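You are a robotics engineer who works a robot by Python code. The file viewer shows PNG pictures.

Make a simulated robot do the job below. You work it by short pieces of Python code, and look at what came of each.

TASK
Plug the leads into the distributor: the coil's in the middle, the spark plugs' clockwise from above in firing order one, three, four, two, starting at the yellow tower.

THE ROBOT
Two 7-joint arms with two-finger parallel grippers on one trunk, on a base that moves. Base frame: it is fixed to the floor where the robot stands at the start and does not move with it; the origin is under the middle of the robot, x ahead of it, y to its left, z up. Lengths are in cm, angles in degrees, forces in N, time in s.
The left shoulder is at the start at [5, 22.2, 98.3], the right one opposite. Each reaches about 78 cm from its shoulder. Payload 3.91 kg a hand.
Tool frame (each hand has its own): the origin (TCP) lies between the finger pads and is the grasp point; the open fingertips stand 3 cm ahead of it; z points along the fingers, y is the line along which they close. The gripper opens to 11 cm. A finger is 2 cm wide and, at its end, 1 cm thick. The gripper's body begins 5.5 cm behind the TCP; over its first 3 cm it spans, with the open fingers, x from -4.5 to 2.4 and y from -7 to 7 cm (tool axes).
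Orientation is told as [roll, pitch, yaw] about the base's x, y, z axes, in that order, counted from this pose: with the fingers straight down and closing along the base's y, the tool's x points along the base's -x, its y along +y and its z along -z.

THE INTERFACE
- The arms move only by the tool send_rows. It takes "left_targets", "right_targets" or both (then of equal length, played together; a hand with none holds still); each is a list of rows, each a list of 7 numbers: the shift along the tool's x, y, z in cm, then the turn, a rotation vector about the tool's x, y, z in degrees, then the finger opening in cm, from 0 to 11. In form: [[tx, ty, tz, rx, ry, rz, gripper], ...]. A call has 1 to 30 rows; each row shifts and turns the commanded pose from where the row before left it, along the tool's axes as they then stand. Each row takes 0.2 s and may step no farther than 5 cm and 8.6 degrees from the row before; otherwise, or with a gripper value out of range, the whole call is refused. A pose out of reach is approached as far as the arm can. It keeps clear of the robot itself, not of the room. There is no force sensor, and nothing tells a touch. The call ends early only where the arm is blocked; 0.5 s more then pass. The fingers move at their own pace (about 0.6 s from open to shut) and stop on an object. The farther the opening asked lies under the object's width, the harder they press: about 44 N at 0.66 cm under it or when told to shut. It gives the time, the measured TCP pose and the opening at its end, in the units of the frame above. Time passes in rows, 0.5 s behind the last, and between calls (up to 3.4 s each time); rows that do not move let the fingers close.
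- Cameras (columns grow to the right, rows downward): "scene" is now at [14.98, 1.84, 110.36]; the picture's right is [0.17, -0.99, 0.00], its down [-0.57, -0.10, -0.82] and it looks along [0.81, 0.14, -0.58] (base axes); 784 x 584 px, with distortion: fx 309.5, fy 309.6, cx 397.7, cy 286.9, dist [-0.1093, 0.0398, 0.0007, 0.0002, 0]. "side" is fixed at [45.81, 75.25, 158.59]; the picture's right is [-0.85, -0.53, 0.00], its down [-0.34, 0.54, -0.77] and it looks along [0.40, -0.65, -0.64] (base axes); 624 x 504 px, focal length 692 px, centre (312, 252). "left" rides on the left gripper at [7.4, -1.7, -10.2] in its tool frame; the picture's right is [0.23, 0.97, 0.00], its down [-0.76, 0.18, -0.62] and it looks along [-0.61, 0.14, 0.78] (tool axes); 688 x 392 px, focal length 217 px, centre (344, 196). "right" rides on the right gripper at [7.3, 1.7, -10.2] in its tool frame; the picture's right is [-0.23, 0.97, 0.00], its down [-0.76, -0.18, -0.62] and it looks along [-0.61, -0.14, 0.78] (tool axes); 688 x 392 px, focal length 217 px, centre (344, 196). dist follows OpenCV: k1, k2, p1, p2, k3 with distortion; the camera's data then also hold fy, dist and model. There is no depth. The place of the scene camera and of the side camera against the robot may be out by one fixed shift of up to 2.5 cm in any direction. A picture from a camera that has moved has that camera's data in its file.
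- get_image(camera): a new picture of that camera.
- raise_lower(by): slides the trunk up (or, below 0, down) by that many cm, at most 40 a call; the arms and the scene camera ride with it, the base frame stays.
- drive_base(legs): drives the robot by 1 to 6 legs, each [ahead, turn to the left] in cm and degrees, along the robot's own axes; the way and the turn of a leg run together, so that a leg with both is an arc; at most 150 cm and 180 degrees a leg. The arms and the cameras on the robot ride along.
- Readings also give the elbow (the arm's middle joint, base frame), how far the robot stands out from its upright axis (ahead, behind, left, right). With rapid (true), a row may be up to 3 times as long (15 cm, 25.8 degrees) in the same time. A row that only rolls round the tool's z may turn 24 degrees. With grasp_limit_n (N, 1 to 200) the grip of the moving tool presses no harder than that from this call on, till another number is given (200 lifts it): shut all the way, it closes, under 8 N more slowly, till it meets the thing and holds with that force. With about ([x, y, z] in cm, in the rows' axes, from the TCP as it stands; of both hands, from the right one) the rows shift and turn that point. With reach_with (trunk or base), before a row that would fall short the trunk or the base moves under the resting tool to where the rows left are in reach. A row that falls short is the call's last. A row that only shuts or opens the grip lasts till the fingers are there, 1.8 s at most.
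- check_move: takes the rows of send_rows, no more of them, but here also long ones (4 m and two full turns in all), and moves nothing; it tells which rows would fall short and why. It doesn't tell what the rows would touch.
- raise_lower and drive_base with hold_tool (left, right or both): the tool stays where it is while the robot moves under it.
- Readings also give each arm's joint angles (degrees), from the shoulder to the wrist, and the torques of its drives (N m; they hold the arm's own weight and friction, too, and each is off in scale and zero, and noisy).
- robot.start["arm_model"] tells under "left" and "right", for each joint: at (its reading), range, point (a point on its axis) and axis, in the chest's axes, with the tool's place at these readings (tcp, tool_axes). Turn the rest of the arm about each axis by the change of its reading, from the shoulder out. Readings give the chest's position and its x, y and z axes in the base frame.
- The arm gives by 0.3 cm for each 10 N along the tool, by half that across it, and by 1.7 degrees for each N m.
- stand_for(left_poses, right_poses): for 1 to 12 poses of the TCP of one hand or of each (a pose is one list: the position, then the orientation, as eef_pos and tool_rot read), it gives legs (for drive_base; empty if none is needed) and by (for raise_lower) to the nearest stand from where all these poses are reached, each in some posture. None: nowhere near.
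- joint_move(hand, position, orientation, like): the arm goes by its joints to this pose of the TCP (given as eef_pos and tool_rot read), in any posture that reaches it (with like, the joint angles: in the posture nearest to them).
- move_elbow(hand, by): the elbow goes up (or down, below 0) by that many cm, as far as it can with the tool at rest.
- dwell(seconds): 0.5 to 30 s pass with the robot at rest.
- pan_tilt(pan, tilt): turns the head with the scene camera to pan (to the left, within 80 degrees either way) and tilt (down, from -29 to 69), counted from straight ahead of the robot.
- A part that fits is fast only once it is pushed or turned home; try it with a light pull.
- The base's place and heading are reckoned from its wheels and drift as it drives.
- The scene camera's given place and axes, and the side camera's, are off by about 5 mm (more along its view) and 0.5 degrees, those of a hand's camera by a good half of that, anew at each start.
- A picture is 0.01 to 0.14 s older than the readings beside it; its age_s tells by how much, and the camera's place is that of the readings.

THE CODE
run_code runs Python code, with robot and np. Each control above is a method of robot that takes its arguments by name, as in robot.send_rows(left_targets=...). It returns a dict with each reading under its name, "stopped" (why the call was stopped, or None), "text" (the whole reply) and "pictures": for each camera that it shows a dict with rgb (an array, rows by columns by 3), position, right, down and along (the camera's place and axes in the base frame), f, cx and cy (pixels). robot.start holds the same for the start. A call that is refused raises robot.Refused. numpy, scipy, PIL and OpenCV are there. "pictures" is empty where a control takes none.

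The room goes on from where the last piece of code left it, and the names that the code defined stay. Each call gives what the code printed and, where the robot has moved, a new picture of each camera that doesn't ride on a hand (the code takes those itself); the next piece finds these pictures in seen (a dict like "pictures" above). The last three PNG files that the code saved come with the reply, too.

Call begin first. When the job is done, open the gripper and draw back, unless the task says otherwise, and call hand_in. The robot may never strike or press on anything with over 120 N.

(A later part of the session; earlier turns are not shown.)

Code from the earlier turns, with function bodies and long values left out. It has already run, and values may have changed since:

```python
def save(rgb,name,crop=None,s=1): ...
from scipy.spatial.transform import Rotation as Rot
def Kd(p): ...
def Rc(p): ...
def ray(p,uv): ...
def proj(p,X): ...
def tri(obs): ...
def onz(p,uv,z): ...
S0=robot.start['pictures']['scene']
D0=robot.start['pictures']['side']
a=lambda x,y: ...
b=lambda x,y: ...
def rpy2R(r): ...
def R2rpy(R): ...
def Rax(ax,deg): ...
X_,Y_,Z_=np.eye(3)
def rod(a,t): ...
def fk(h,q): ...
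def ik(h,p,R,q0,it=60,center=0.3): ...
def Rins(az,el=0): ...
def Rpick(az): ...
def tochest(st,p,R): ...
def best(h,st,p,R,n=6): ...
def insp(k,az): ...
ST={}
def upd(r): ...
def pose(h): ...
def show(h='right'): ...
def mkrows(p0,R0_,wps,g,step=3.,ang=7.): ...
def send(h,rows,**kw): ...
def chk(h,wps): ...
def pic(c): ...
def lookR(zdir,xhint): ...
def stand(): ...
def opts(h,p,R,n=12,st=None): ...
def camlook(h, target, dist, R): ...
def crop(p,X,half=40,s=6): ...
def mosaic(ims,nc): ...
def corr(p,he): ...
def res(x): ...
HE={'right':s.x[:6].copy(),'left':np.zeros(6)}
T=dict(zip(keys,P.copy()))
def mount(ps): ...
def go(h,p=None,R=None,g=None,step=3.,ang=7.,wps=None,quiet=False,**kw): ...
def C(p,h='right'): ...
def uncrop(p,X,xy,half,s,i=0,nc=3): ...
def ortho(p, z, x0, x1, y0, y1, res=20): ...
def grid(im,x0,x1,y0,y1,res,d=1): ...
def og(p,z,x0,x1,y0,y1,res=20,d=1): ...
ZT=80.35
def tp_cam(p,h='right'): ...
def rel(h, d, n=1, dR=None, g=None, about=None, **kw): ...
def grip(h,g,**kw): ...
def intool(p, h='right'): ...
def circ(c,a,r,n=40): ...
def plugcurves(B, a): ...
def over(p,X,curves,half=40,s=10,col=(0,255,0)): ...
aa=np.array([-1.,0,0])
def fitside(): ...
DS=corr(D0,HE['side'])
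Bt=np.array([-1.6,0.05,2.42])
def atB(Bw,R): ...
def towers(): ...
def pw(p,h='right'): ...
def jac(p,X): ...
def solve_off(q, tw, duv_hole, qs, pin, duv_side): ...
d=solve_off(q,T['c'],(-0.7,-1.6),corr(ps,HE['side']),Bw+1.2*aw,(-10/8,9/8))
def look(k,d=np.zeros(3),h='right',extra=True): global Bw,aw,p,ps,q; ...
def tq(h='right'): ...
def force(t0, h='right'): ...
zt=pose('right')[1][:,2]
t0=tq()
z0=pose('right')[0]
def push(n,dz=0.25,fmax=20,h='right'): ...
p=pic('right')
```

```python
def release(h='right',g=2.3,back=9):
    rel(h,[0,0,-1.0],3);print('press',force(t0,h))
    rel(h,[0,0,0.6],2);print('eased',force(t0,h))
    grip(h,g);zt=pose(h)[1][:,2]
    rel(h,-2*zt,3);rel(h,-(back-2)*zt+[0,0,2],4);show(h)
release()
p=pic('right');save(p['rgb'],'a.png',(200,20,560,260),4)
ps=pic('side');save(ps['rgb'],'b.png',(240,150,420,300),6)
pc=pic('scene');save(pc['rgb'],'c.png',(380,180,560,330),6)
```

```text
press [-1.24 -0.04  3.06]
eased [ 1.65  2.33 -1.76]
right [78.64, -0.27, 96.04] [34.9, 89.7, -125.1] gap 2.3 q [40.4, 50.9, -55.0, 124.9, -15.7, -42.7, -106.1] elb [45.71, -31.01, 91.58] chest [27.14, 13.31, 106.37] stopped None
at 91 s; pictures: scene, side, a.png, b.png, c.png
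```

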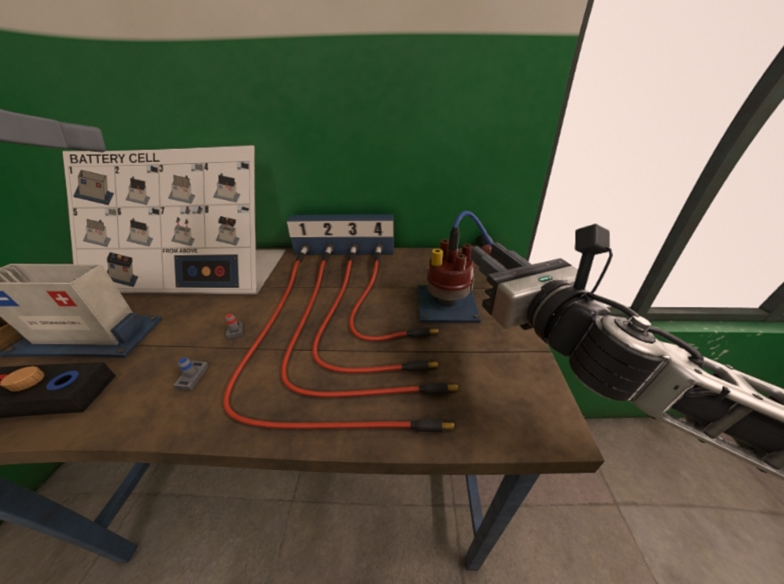

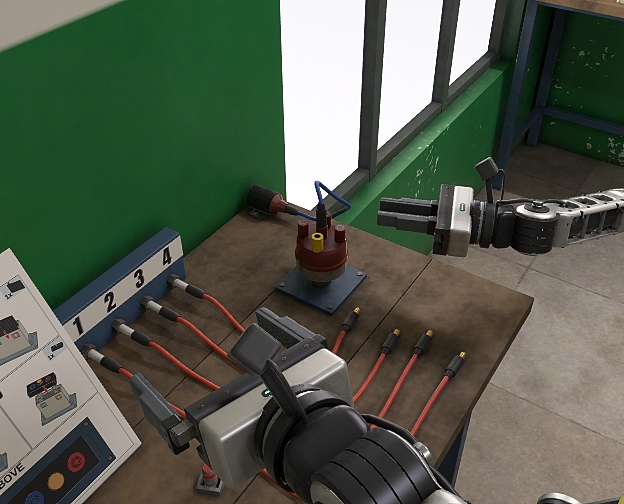

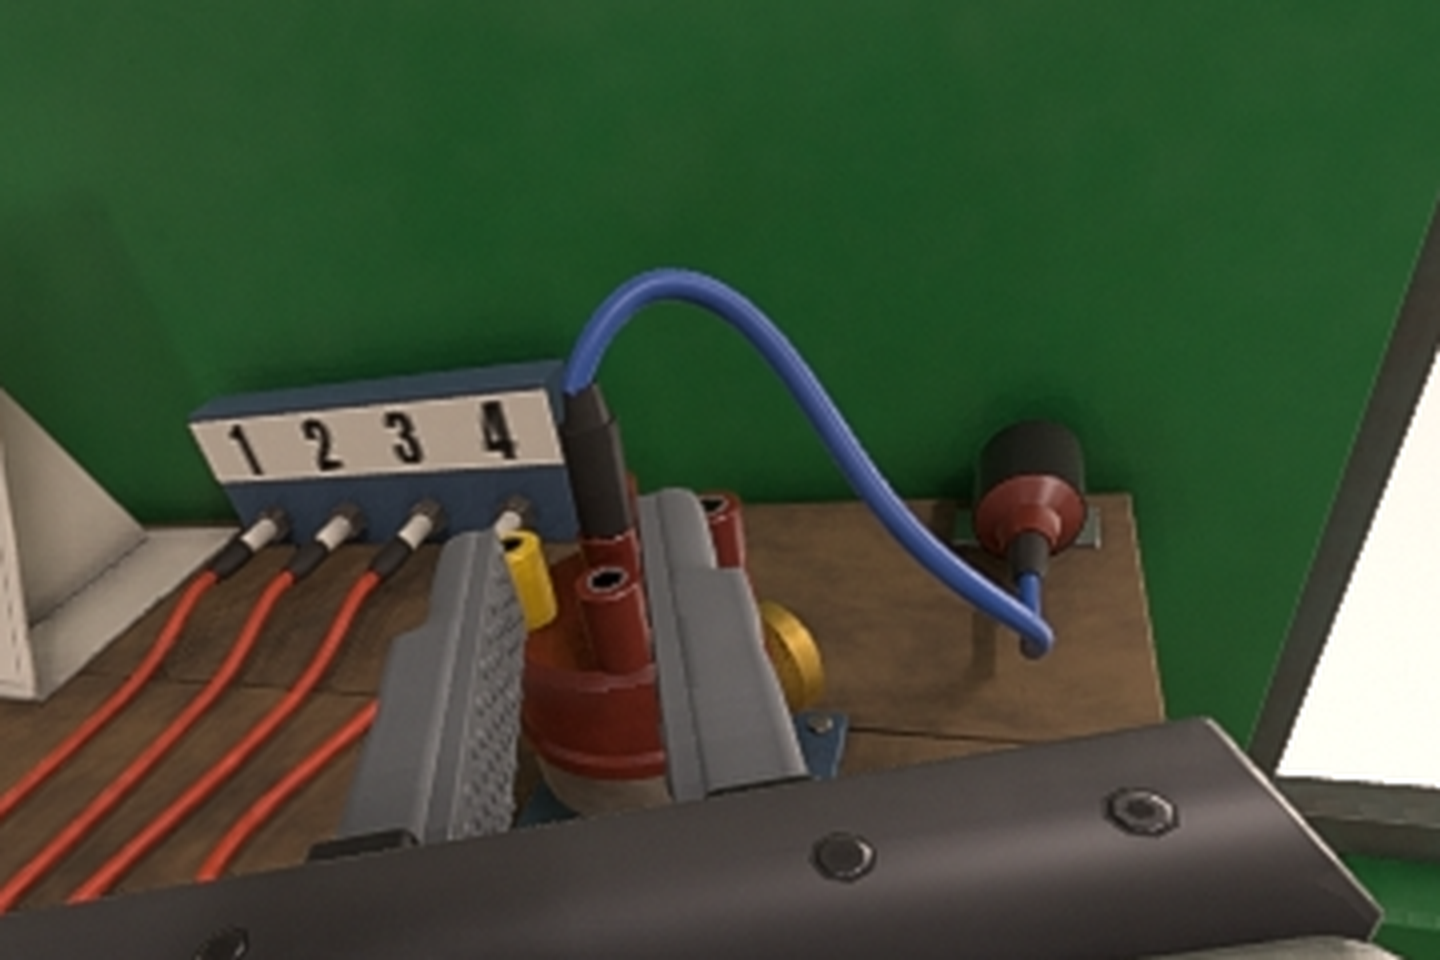

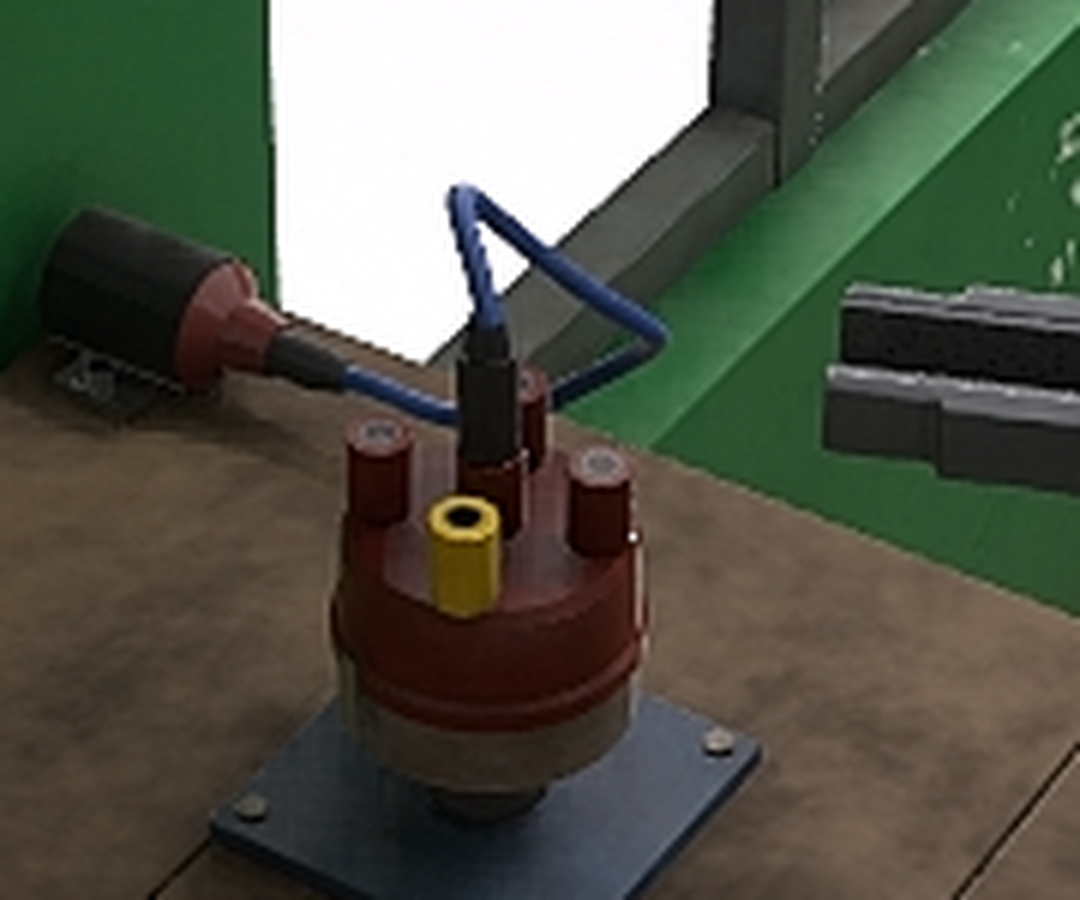

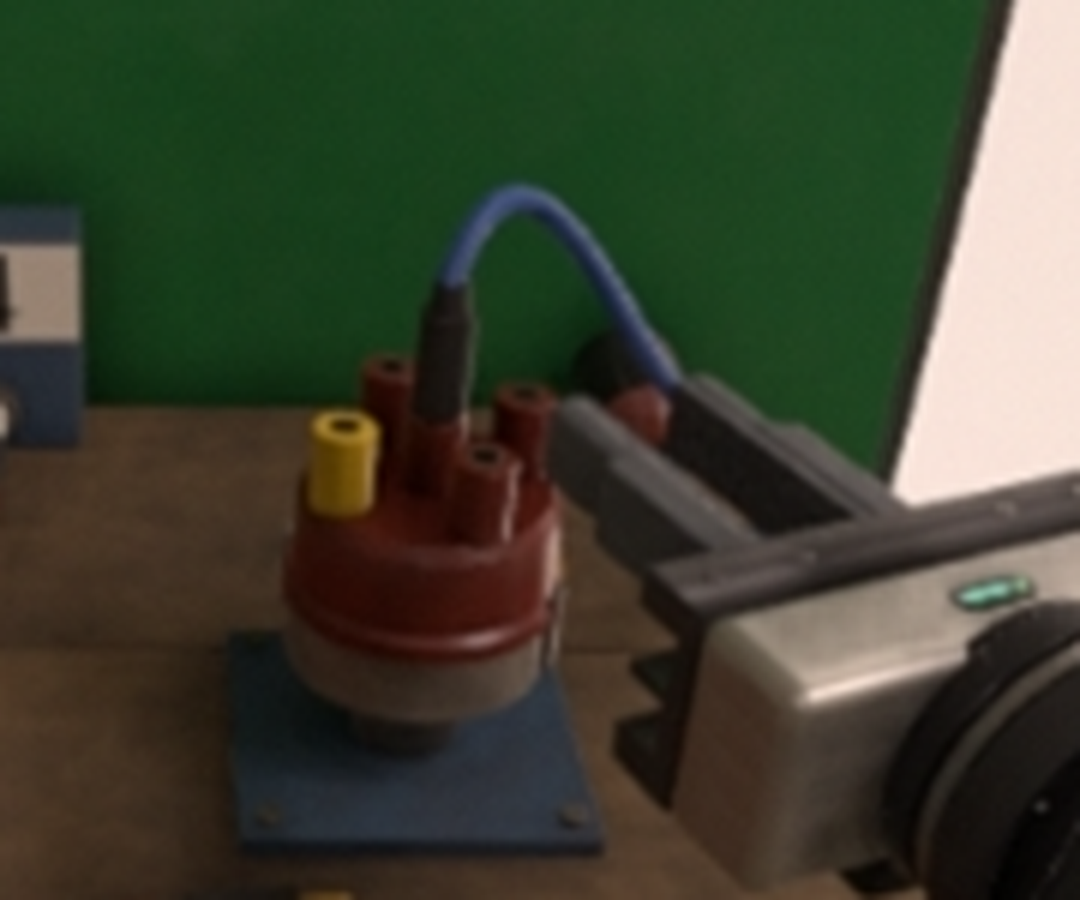

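```python
from scipy.interpolate import splprep,splev
def dens(pts,n=200):
    t,_=splprep(np.array(pts,float).T,s=0,k=2);return np.array(splev(np.linspace(0,1,n),t)).T
hc=[(578,385),(605,325),(665,283),(725,305),(790,375),(860,475),(930,555),(1000,603),(1040,635),(1033,645),(1030,610),(1030,575)]
sc=[(490,325),(475,260),(460,195),(500,222),(560,268),(620,310),(658,338),(610,372),(555,400),(500,420),(450,413),(400,398),(345,378)]
hc=[((x+.5)/4-.5+200,(y+.5)/4-.5+20) for x,y in hc];sc=dens([((x+.5)/6-.5+240,(y+.5)/6-.5+150) for x,y in sc])
qs=corr(ps,HE['side'])
for uv in hc:
    o,v=ray(C(p),uv);ds=np.arange(15,50,0.05);Xs=o+ds[:,None]*v;U=proj(qs,Xs)
    D=np.linalg.norm(U[:,None]-sc[None],axis=2);m=D.min(1)
    idx=[i for i in range(1,len(ds)-1) if m[i]<1.2 and m[i]==m[max(0,i-8):i+9].min()]
    print([(Xs[i].round(1).tolist(),int(D[i].argmin())) for i in idx])
```

```text
[([87.1, 2.4, 97.0], 86), ([89.7, 3.6, 96.1], 2)]
[([89.0, 2.3, 97.6], 63), ([90.5, 2.9, 97.2], 19)]
[([91.3, 1.5, 97.7], 43), ([91.7, 1.6, 97.6], 32)]
[([92.1, 0.3, 96.8], 43)]
[([91.8, -1.2, 95.1], 55), ([93.0, -1.0, 94.6], 23)]
[([90.7, -3.0, 92.8], 80), ([93.5, -2.7, 91.4], 7)]
[([89.9, -4.7, 90.9], 97), ([98.6, -4.4, 85.6], 194)]
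[([90.2, -6.4, 89.2], 104), ([98.7, -6.8, 83.5], 181)]
[([91.5, -7.5, 87.3], 114), ([98.3, -8.2, 82.3], 171)]
[([93.1, -7.5, 85.8], 128), ([97.2, -7.9, 82.7], 163)]
[([90.7, -7.1, 88.7], 103), ([99.6, -7.9, 82.5], 183)]
[([91.8, -7.1, 89.0], 92)]
at 91 s; pictures: none, as the robot has not moved
```

```python
pc=pic('scene')
print('poster top',tri([(S0,(312,93)),(pc,(255,147))]),'block top',tri([(S0,(412,155)),(pc,(393,216))]))
print('wall',onz(DS,(200,244),ZT),onz(DS,(243,211),ZT))
def track(h,st,wps,q0):
    q_=np.array(q0,float);pp,RR,_,_=fk(h,q_)
    for p1,R1 in wps:
        pc_,Rc_=tochest(st,p1,R1);rv=Rot.from_matrix(RR.T@Rc_).as_rotvec();mn=99
        for t in np.linspace(0,1,11)[1:]:
            q_,e,mg,P=ik(h,pp+(pc_-pp)*t,RR@Rot.from_rotvec(rv*t).as_matrix(),q_,18,0.15);mn=min(mn,mg)
        pp,RR=pc_,Rc_
        print('  err %.1f minmargin %d'%(e,mn),q_.round().astype(int).tolist(),'elbow',(Rax(Z_,st[2])@P[3]+[st[0],st[1],st[3]]).round().tolist())
    return q_
def Rp(az,tilt=0): return Rpick(az)@Rax(Y_,-tilt)
print(Rp(-90,15))
def atG(Gw,R,z=2.42): return (np.array(Gw,float)-R@[0,0,z],R)
for x in (36,40,44):
    print(x);track('right',(x,13.3,0,106.4),[atG([80.8,8.9,81.1],Rp(-83,15)),atG([84,13,86],Rp(-83,15)),atG([98,12,86],Rp(-60,15)),atG([101,3,81.1],Rp(-55,15))],[113,13,-126,89,-64,62,-27])
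```

```text
poster top (array([106.63,  41.19, 107.27]), array([0.11, 0.11])) block top (array([111.96,  13.88,  90.15]), array([0.16, 0.16]))
wall [112.28   6.28  80.35] [111.71  -5.42  80.35]
[[-0.    1.    0.  ]
 [ 0.97  0.   -0.26]
 [-0.26  0.   -0.97]]
36
  err 0.0 minmargin 24 [100, 8, -111, 85, -84, 85, -22] elbow [70.0, -11.0, 111.0]
  err 0.0 minmargin 22 [101, 0, -106, 69, -81, 92, -30] elbow [70.0, -7.0, 112.0]
  err 2.0 minmargin 0 [91, -23, -102, 2, -92, 89, -94] elbow [68.0, 5.0, 106.0]
  err 0.6 minmargin 0 [85, -15, -97, 2, -99, 80, -106] elbow [69.0, 1.0, 104.0]
40
  err 0.0 minmargin 24 [101, 10, -112, 95, -84, 84, -14] elbow [74.0, -12.0, 111.0]
  err 0.0 minmargin 24 [104, 2, -107, 81, -79, 91, -21] elbow [74.0, -8.0, 113.0]
  err 0.0 minmargin 14 [96, -8, -105, 40, -89, 89, -73] elbow [74.0, -3.0, 109.0]
  err 0.0 minmargin 16 [90, 5, -102, 46, -96, 83, -83] elbow [75.0, -9.0, 106.0]
44
  err 0.0 minmargin 23 [103, 10, -112, 104, -84, 83, -7] elbow [78.0, -12.0, 112.0]
  err 0.0 minmargin 25 [105, 4, -107, 91, -78, 89, -14] elbow [78.0, -9.0, 114.0]
  err 0.0 minmargin 21 [99, -1, -106, 59, -87, 88, -61] elbow [78.0, -6.0, 111.0]
  err 0.0 minmargin 23 [93, 12, -105, 64, -95, 82, -72] elbow [79.0, -13.0, 107.0]
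at 91 s; pictures: none, as the robot has not moved
```

```python
wps=[([74,-4,106],Rins(25,0)),([73,-2,108],Rins(80,0)),([71,2,106],Rins(92,45)),([70,8,101],Rp(-85,15))]
r=chk('right',wps)
if 'every row' in r['text']:
    for w in wps:
        go('right',*w,g=3.5)
        if ST['bad']:break
```

```text
every row is in reach
right [73.84, -3.88, 106.07] [115.0, 89.7, -40.1] gap 3.53 q [53.3, 69.4, -50.3, 137.8, 9.9, -39.9, -109.3] elb [42.29, -36.36, 100.34] chest [27.14, 13.31, 106.37] stopped None
right [72.93, -2.27, 107.99] [-139.7, 89.9, 120.7] gap 3.53 q [121.4, 63.3, -127.3, 102.6, 22.0, 48.0, -105.1] elb [44.94, -34.91, 113.25] chest [27.11, 13.34, 106.46] stopped None
right [71.16, 1.95, 106.1] [0.4, 44.9, -88.3] gap 3.53 q [134.4, 44.8, -126.3, 97.1, -21.3, 59.5, -63.7] elb [48.81, -28.78, 121.29] chest [27.14, 13.28, 106.4] stopped None
right [70.02, 8.03, 101.02] [-0.3, -15.0, -84.8] gap 3.53 q [136.8, 3.7, -127.2, 86.3, -46.6, 82.9, -36.7] elb [53.59, -9.53, 127.16] chest [27.14, 13.28, 106.44] stopped None
at 99 s; pictures: scene, side
```

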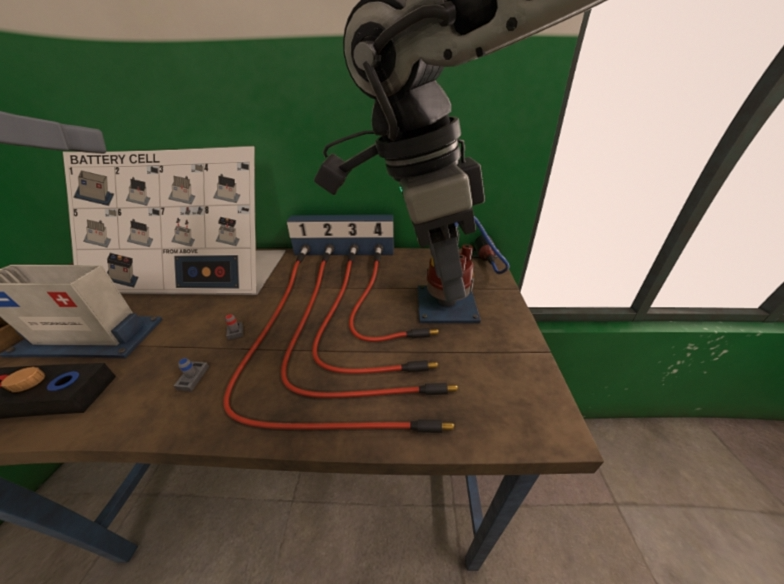

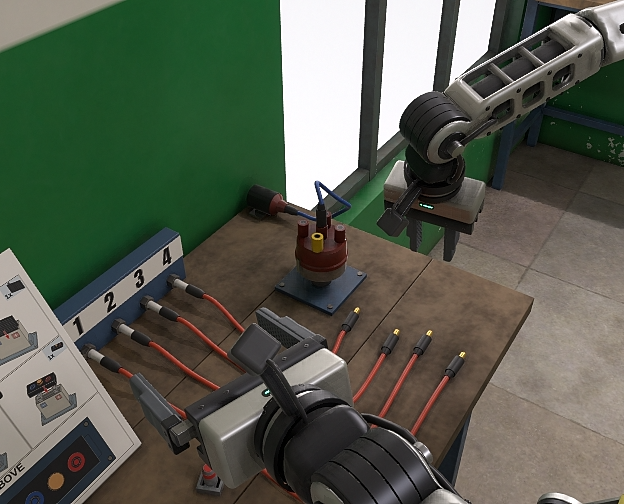

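```python
r=upd(robot.drive_base(legs=[[13,0]]));show();print(ST['robot x, y, heading'],ST['chest axes'],r['text'][-100:])
p=pic('right');save(p['rgb'],'a.png',None,2)
save(over(C(p),T['c'],towers(),50,8),'b.png')
save(og(C(p),81.07,70,88,2,16,50),'c.png')
```

```text
right [82.79, 7.96, 100.81] [-0.4, -14.9, -84.8] gap 3.53 q [136.7, 3.7, -127.1, 86.3, -46.6, 82.8, -36.8] elb [65.92, -9.38, 127.42] chest [39.94, 13.26, 106.39] stopped None
[39.93, 13.15, -0.4] [[1.0, -0.0064, -0.0004], [0.0064, 1.0, 0.0], [0.0004, 0.0, 1.0]]  axes: [[1.0, -0.0064, -0.0004], [0.0064, 1.0, 0.0], [0.0004, 0.0, 1.0]]
head pan, tilt: [0.0, 35.1]
at 100 s; pictures: scene, side, a.png, b.png, c.png
```

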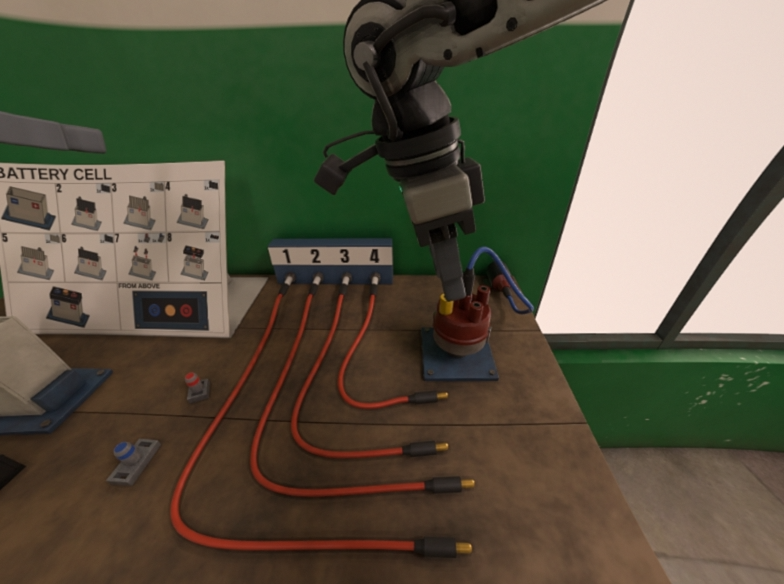

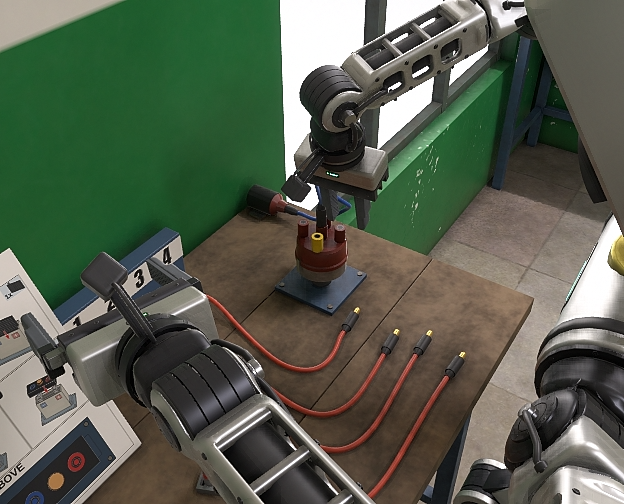

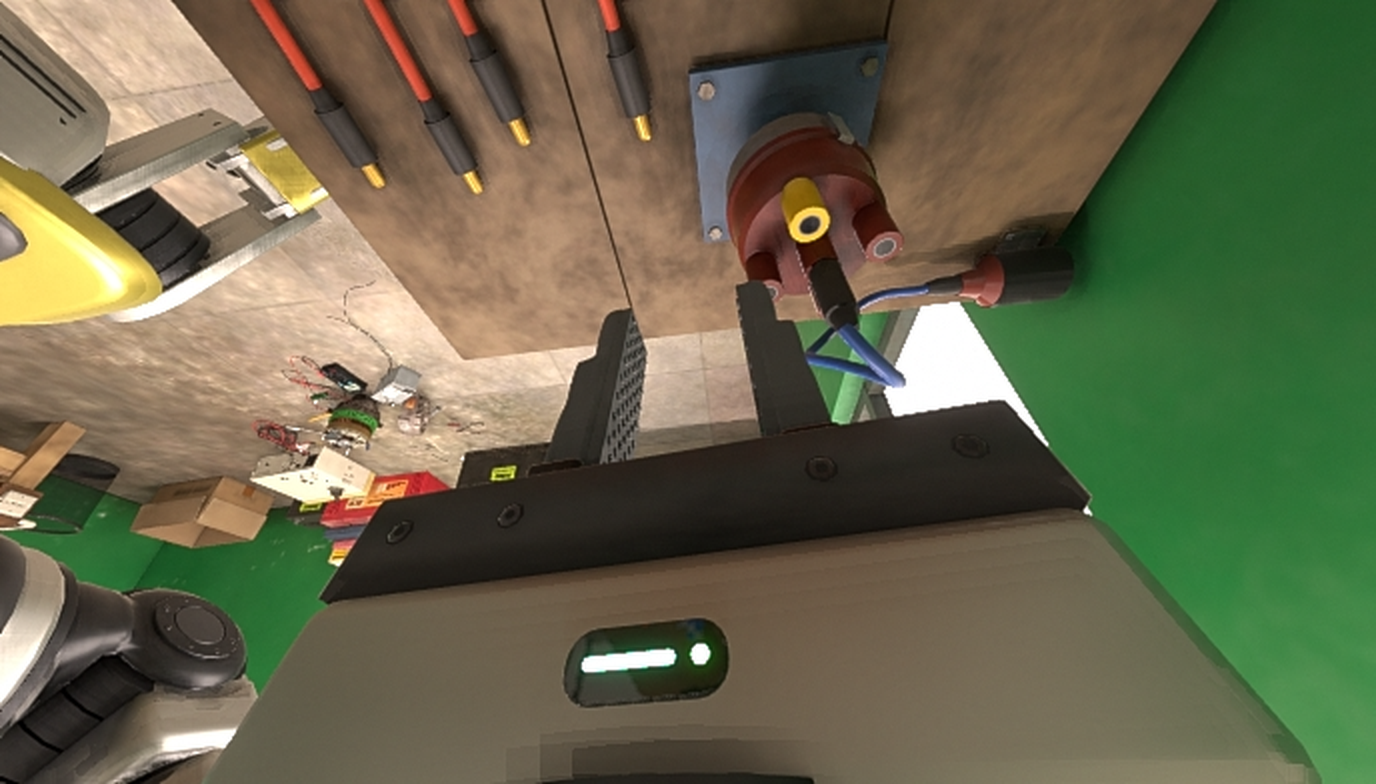

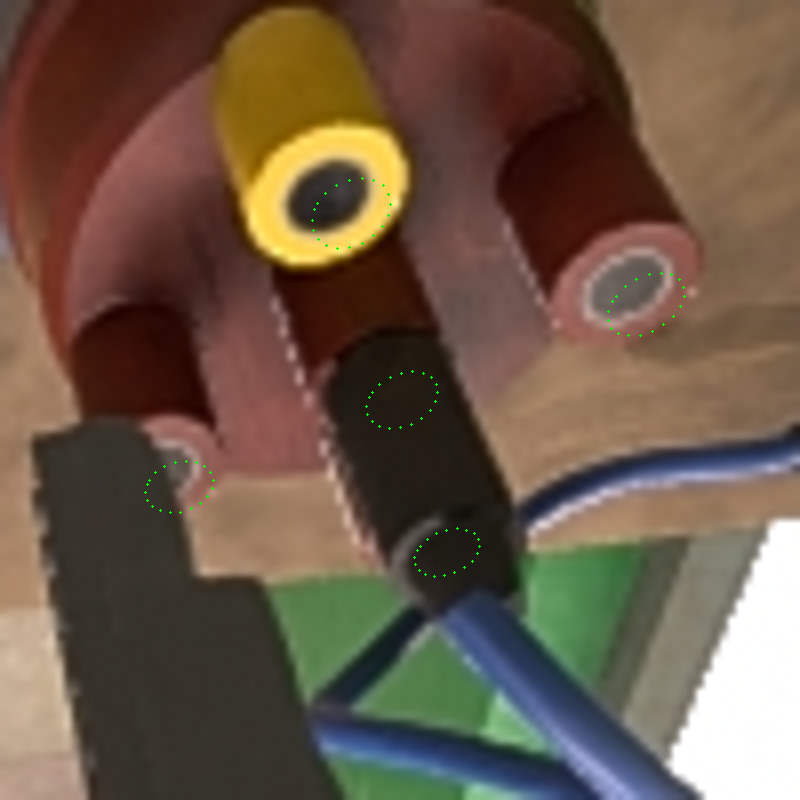

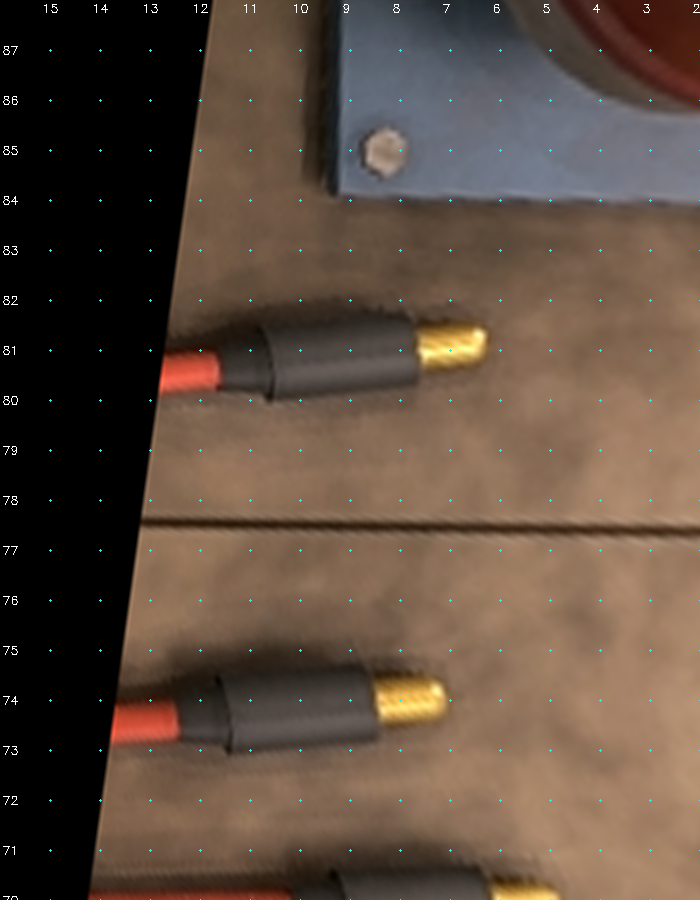

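```python
G=np.array([80.85,9.15,81.07]);az=-84.2;Rg=Rp(az,4)
go('right',wps=[atG(G+[0,3,14],Rg),atG(G+[0,1,5],Rg)],g=3.2)
go('right',*atG(G+[0,0,1.5],Rg,2.46),step=1)
p=pic('right');save(og(C(p),81.07,G[0]-4,G[0]+4,G[1]-5,G[1]+5,70),'a.png');print(tp_cam(p)[0])
```

```text
right [80.98, 10.5, 88.58] [0.2, -4.1, -84.0] gap 3.21 q [126.2, 4.5, -130.8, 97.8, -53.6, 58.9, -27.9] elb [69.76, -9.96, 123.08] chest [40.08, 13.26, 106.35] stopped None
right [80.67, 9.25, 85.0] [0.2, -4.0, -84.1] gap 3.21 q [119.8, 7.5, -130.1, 99.8, -62.6, 57.8, -23.5] elb [71.31, -11.63, 120.09] chest [39.99, 13.35, 106.37] stopped None
[80.72  9.23 85.11]
at 103 s; pictures: scene, side, a.png
```

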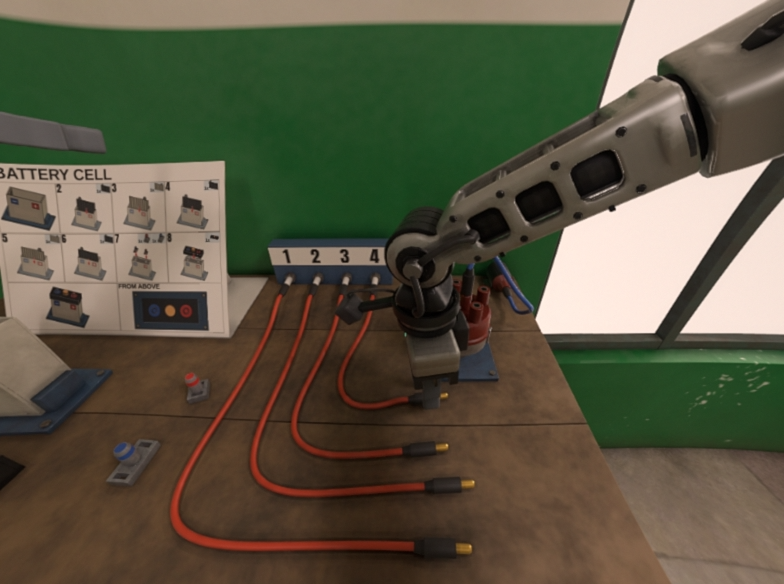

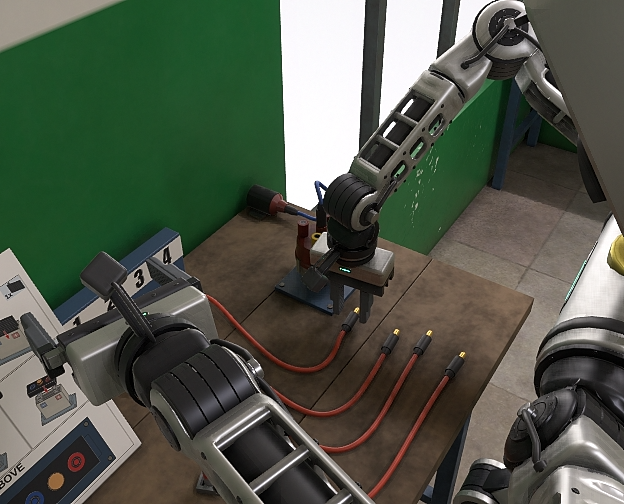

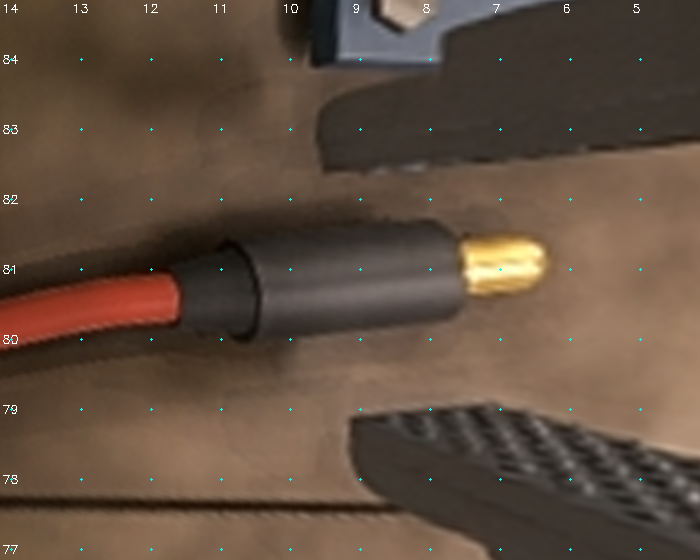

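```python
t0=tq();rel('right',[0.05,0.05,-1.5],3);show();print(force(t0))
grip('right',2.0);grip('right',0);show()
p1=pic('right')
rel('right',[0,1,4],4)
go('right',wps=[atG([83,14,87],Rp(-80,4)),atG([90,14,88],Rp(-70,4))],step=2)
p2=pic('right')
save(mosaic([over(intool(q),[-0.3,0,2.4],plugcurves(Bt,aa),40,9) for q in(p1,p2)],2),'a.png')
```

```text
right [80.74, 9.33, 83.62] [0.1, -4.1, -84.1] gap 3.21 q [118.1, 6.7, -131.2, 99.4, -64.0, 56.2, -22.7] elb [71.67, -10.95, 119.28] chest [40.0, 13.35, 106.37] stopped None
[ 0.35  0.06 -1.53]
right [80.77, 9.34, 83.63] [0.0, -4.1, -84.0] gap 1.42 q [118.1, 6.7, -131.2, 99.3, -64.0, 56.3, -22.8] elb [71.67, -10.95, 119.28] chest [39.99, 13.35, 106.37] stopped None
right [89.99, 14.01, 90.34] [0.0, -3.9, -70.4] gap 1.42 q [112.3, -1.0, -121.0, 67.2, -59.0, 75.1, -52.5] elb [72.59, -6.95, 116.59] chest [39.99, 13.35, 106.37] stopped None
at 108 s; pictures: scene, side, a.png
```

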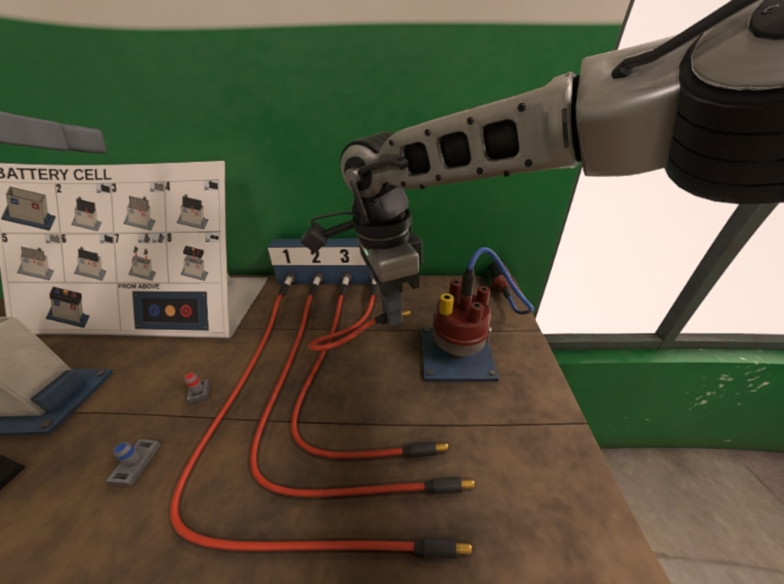

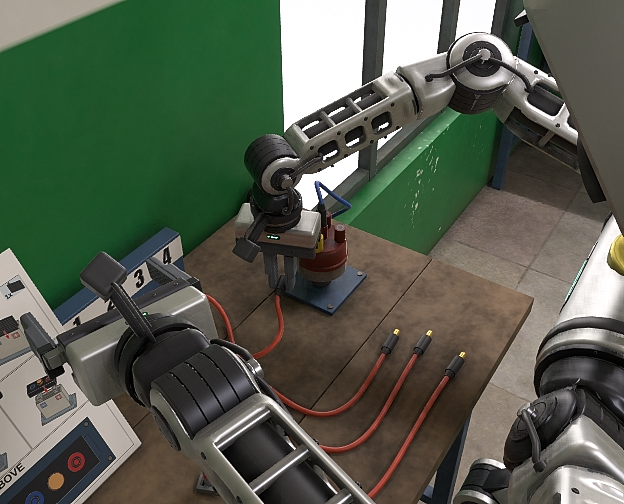

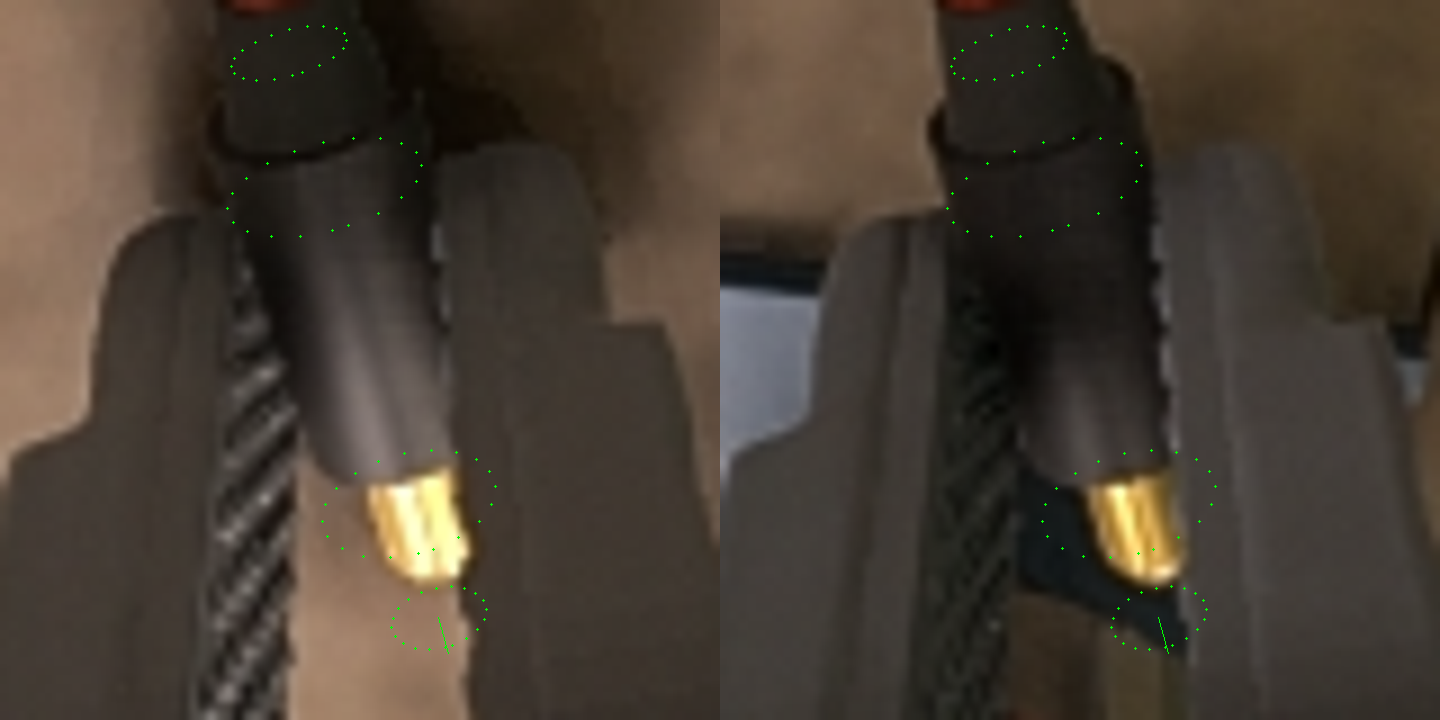

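```python
r=upd(robot.drive_base(legs=[[4,0]]));show()
wps=[atG([101,12.5,88],Rp(-70,4)),atG([101.5,6,86],Rp(-72,4)),atG([101.5,1.5,83],Rp(-75,4))]
r=chk('right',wps)
if 'every row' in r['text']:
    go('right',wps=wps[:2],step=2);p=pic('right');save(p['rgb'],'a.png',None,1.5)
```

```text
right [91.44, 13.99, 90.31] [0.0, -4.0, -70.4] gap 1.42 q [112.5, -0.8, -121.1, 67.6, -59.0, 75.0, -52.3] elb [74.1, -6.73, 117.0] chest [41.53, 13.15, 106.42] stopped stopped in leg 1: the robot was blocked (the scanner: something stands in the base's way); the commanded pose is now the measured one
every row is in reach
right [101.29, 6.14, 88.49] [0.0, -4.0, -72.0] gap 1.42 q [100.7, -1.8, -121.4, 36.6, -61.7, 81.7, -75.0] elb [75.66, -6.39, 110.89] chest [41.53, 13.17, 106.42] stopped None
at 113 s; pictures: scene, side, a.png
```

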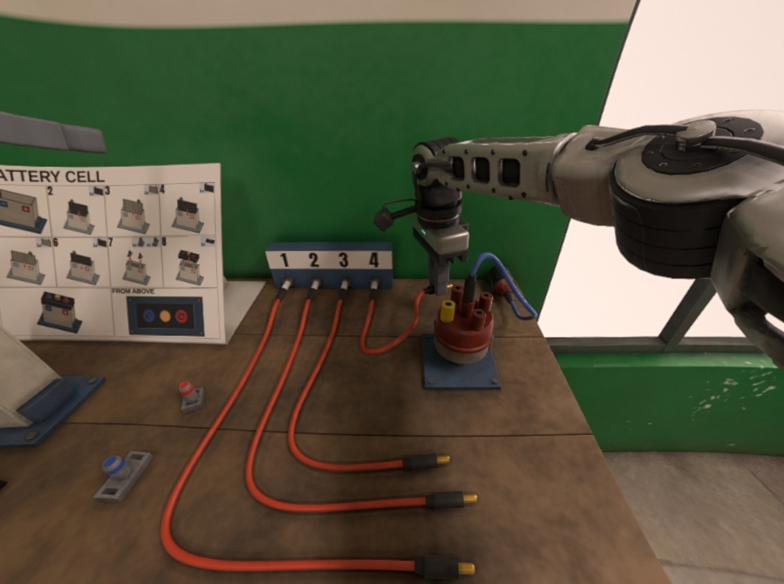

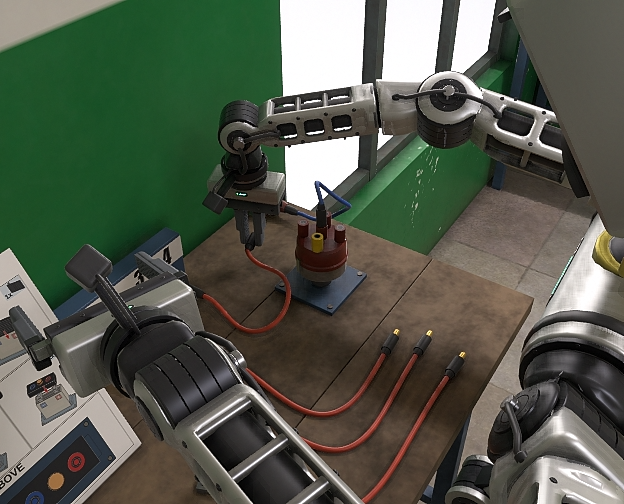

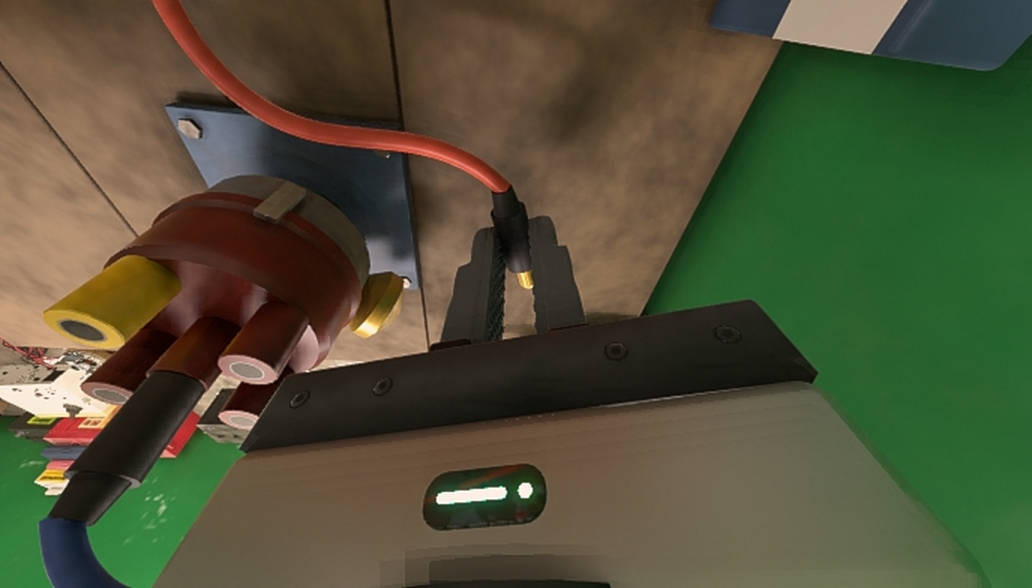

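```python
Rg=Rp(-62,4)
go('right',*atG([101.8,3,82.3],Rg,2.6),step=1.5)
t0=tq();z0=pose('right')[0]
for i in range(4):
    rel('right',[0,0,-0.33],1);F=force(t0);print(pose('right')[0],F)
    if F[2]>3 or pose('right')[0][2]<83.7:break
p=pic('right');save(p['rgb'],'a.png',(200,40,500,260),3)
```

```text
right [101.59, 3.13, 84.98] [0.0, -3.9, -62.2] gap 1.42 q [97.8, 2.7, -121.8, 40.0, -64.3, 77.1, -85.7] elb [75.86, -8.74, 109.58] chest [41.53, 13.16, 106.42] stopped None
[101.7    3.02  84.57] [-1.54 -0.77  1.26]
[101.72   3.08  84.24] [-1.13 -0.15  1.18]
[101.74   3.13  83.87] [-1.32 -0.95  1.01]
[101.7    3.09  83.51] [-1.36 -0.07  0.86]
at 117 s; pictures: scene, side, a.png
```

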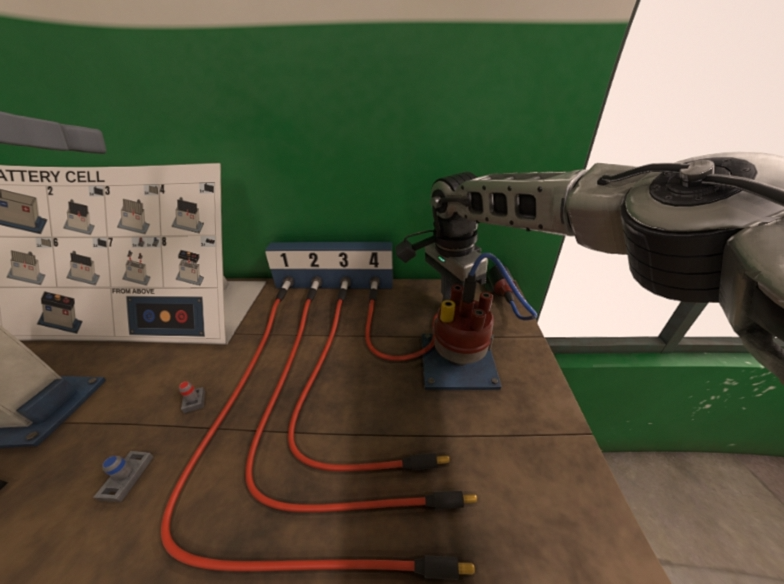

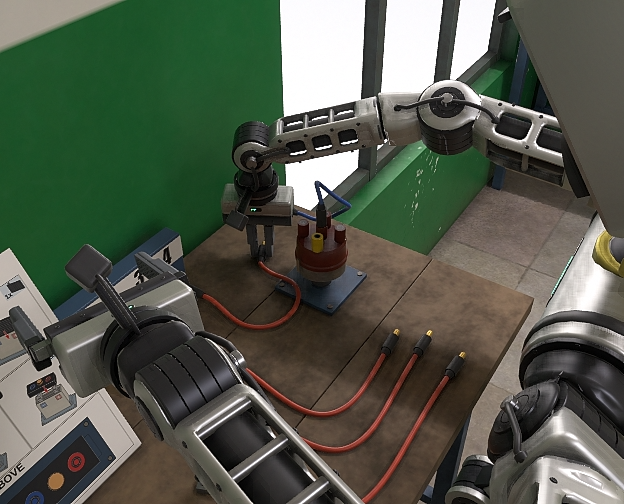

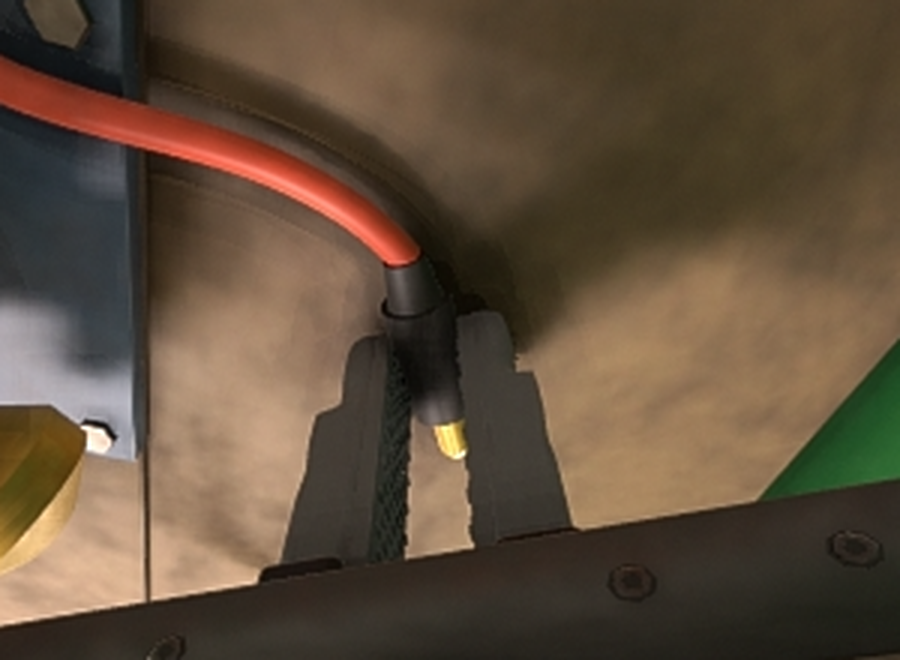

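```python
for i in range(5):
    rel('right',[0,0,-0.12],1);F=force(t0);print(pose('right')[0],F)
    if F[2]>2.5:break
grip('right',3.2);p1=pic('right')
rel('right',[0,0,5],4);p=pic('right');show()
save(np.hstack([crop(p1,[101.8,3,81],60,5),crop(p,[101.8,3,81],60,5)]),'a.png')
```

```text
[101.69   3.1   83.5 ] [0.1  0.44 1.  ]
[101.69   3.1   83.5 ] [-2.03  0.08  4.24]
right [101.55, 3.25, 88.32] [0.1, -4.0, -62.1] gap 3.19 q [101.2, 3.3, -120.2, 40.9, -64.0, 80.4, -85.5] elb [75.81, -9.08, 111.07] chest [41.53, 13.15, 106.42] stopped None
at 124 s; pictures: scene, side, a.png
```

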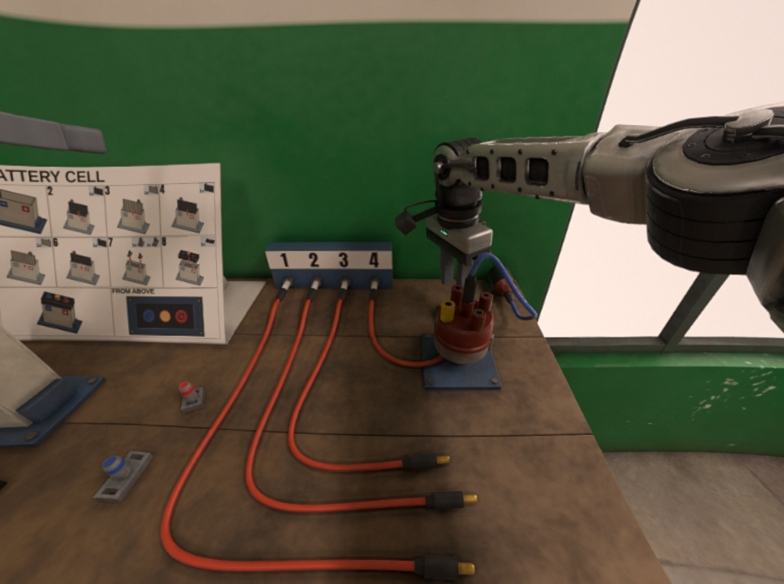

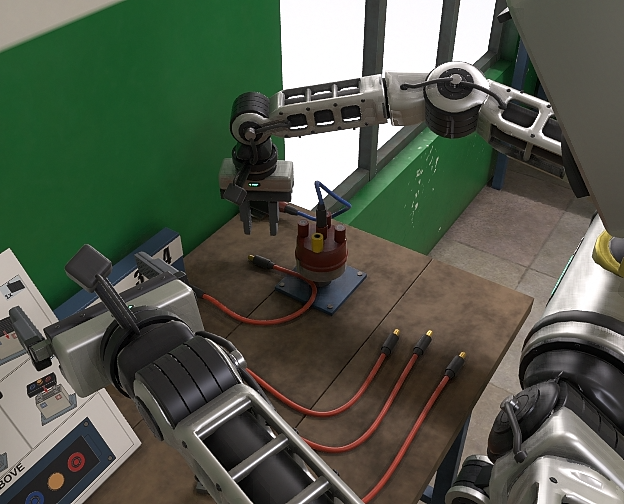

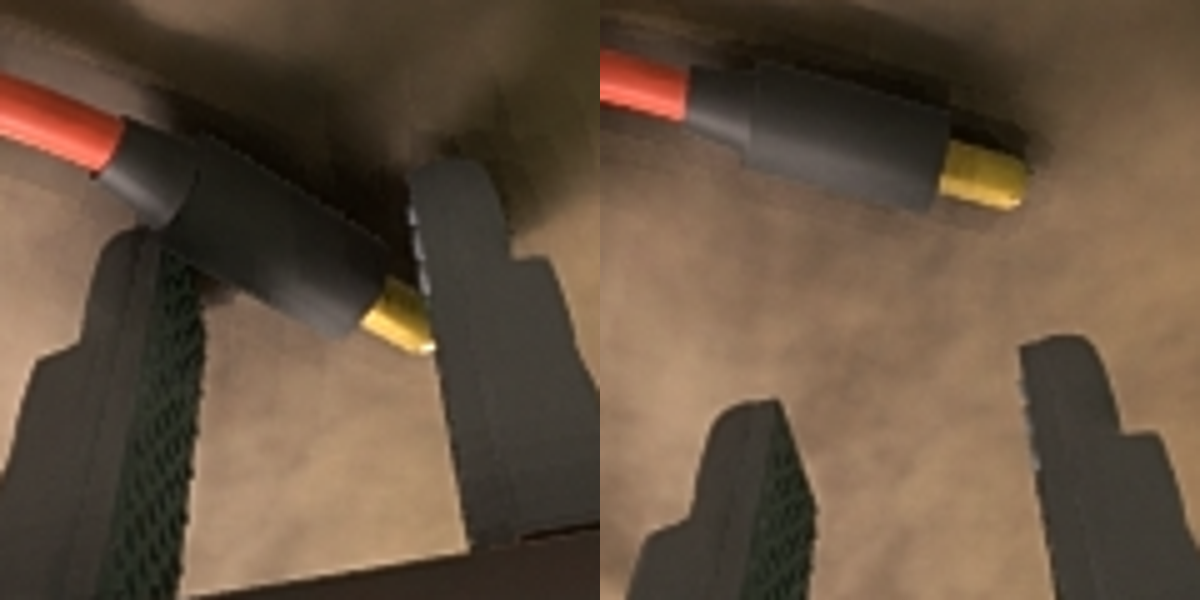

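```python
ps=pic('side');save(og(corr(ps,HE['side']),80.9,84,112,-6,28,36,2),'a.png')
save(og(C(p),81.05,94,110,-4,12,50,1),'b.png')
print(ps['position'],D0['position'])
```

```text
[ 45.81  75.25 158.59] [ 45.81  75.25 158.59]
at 124 s; pictures: a.png, b.png
```

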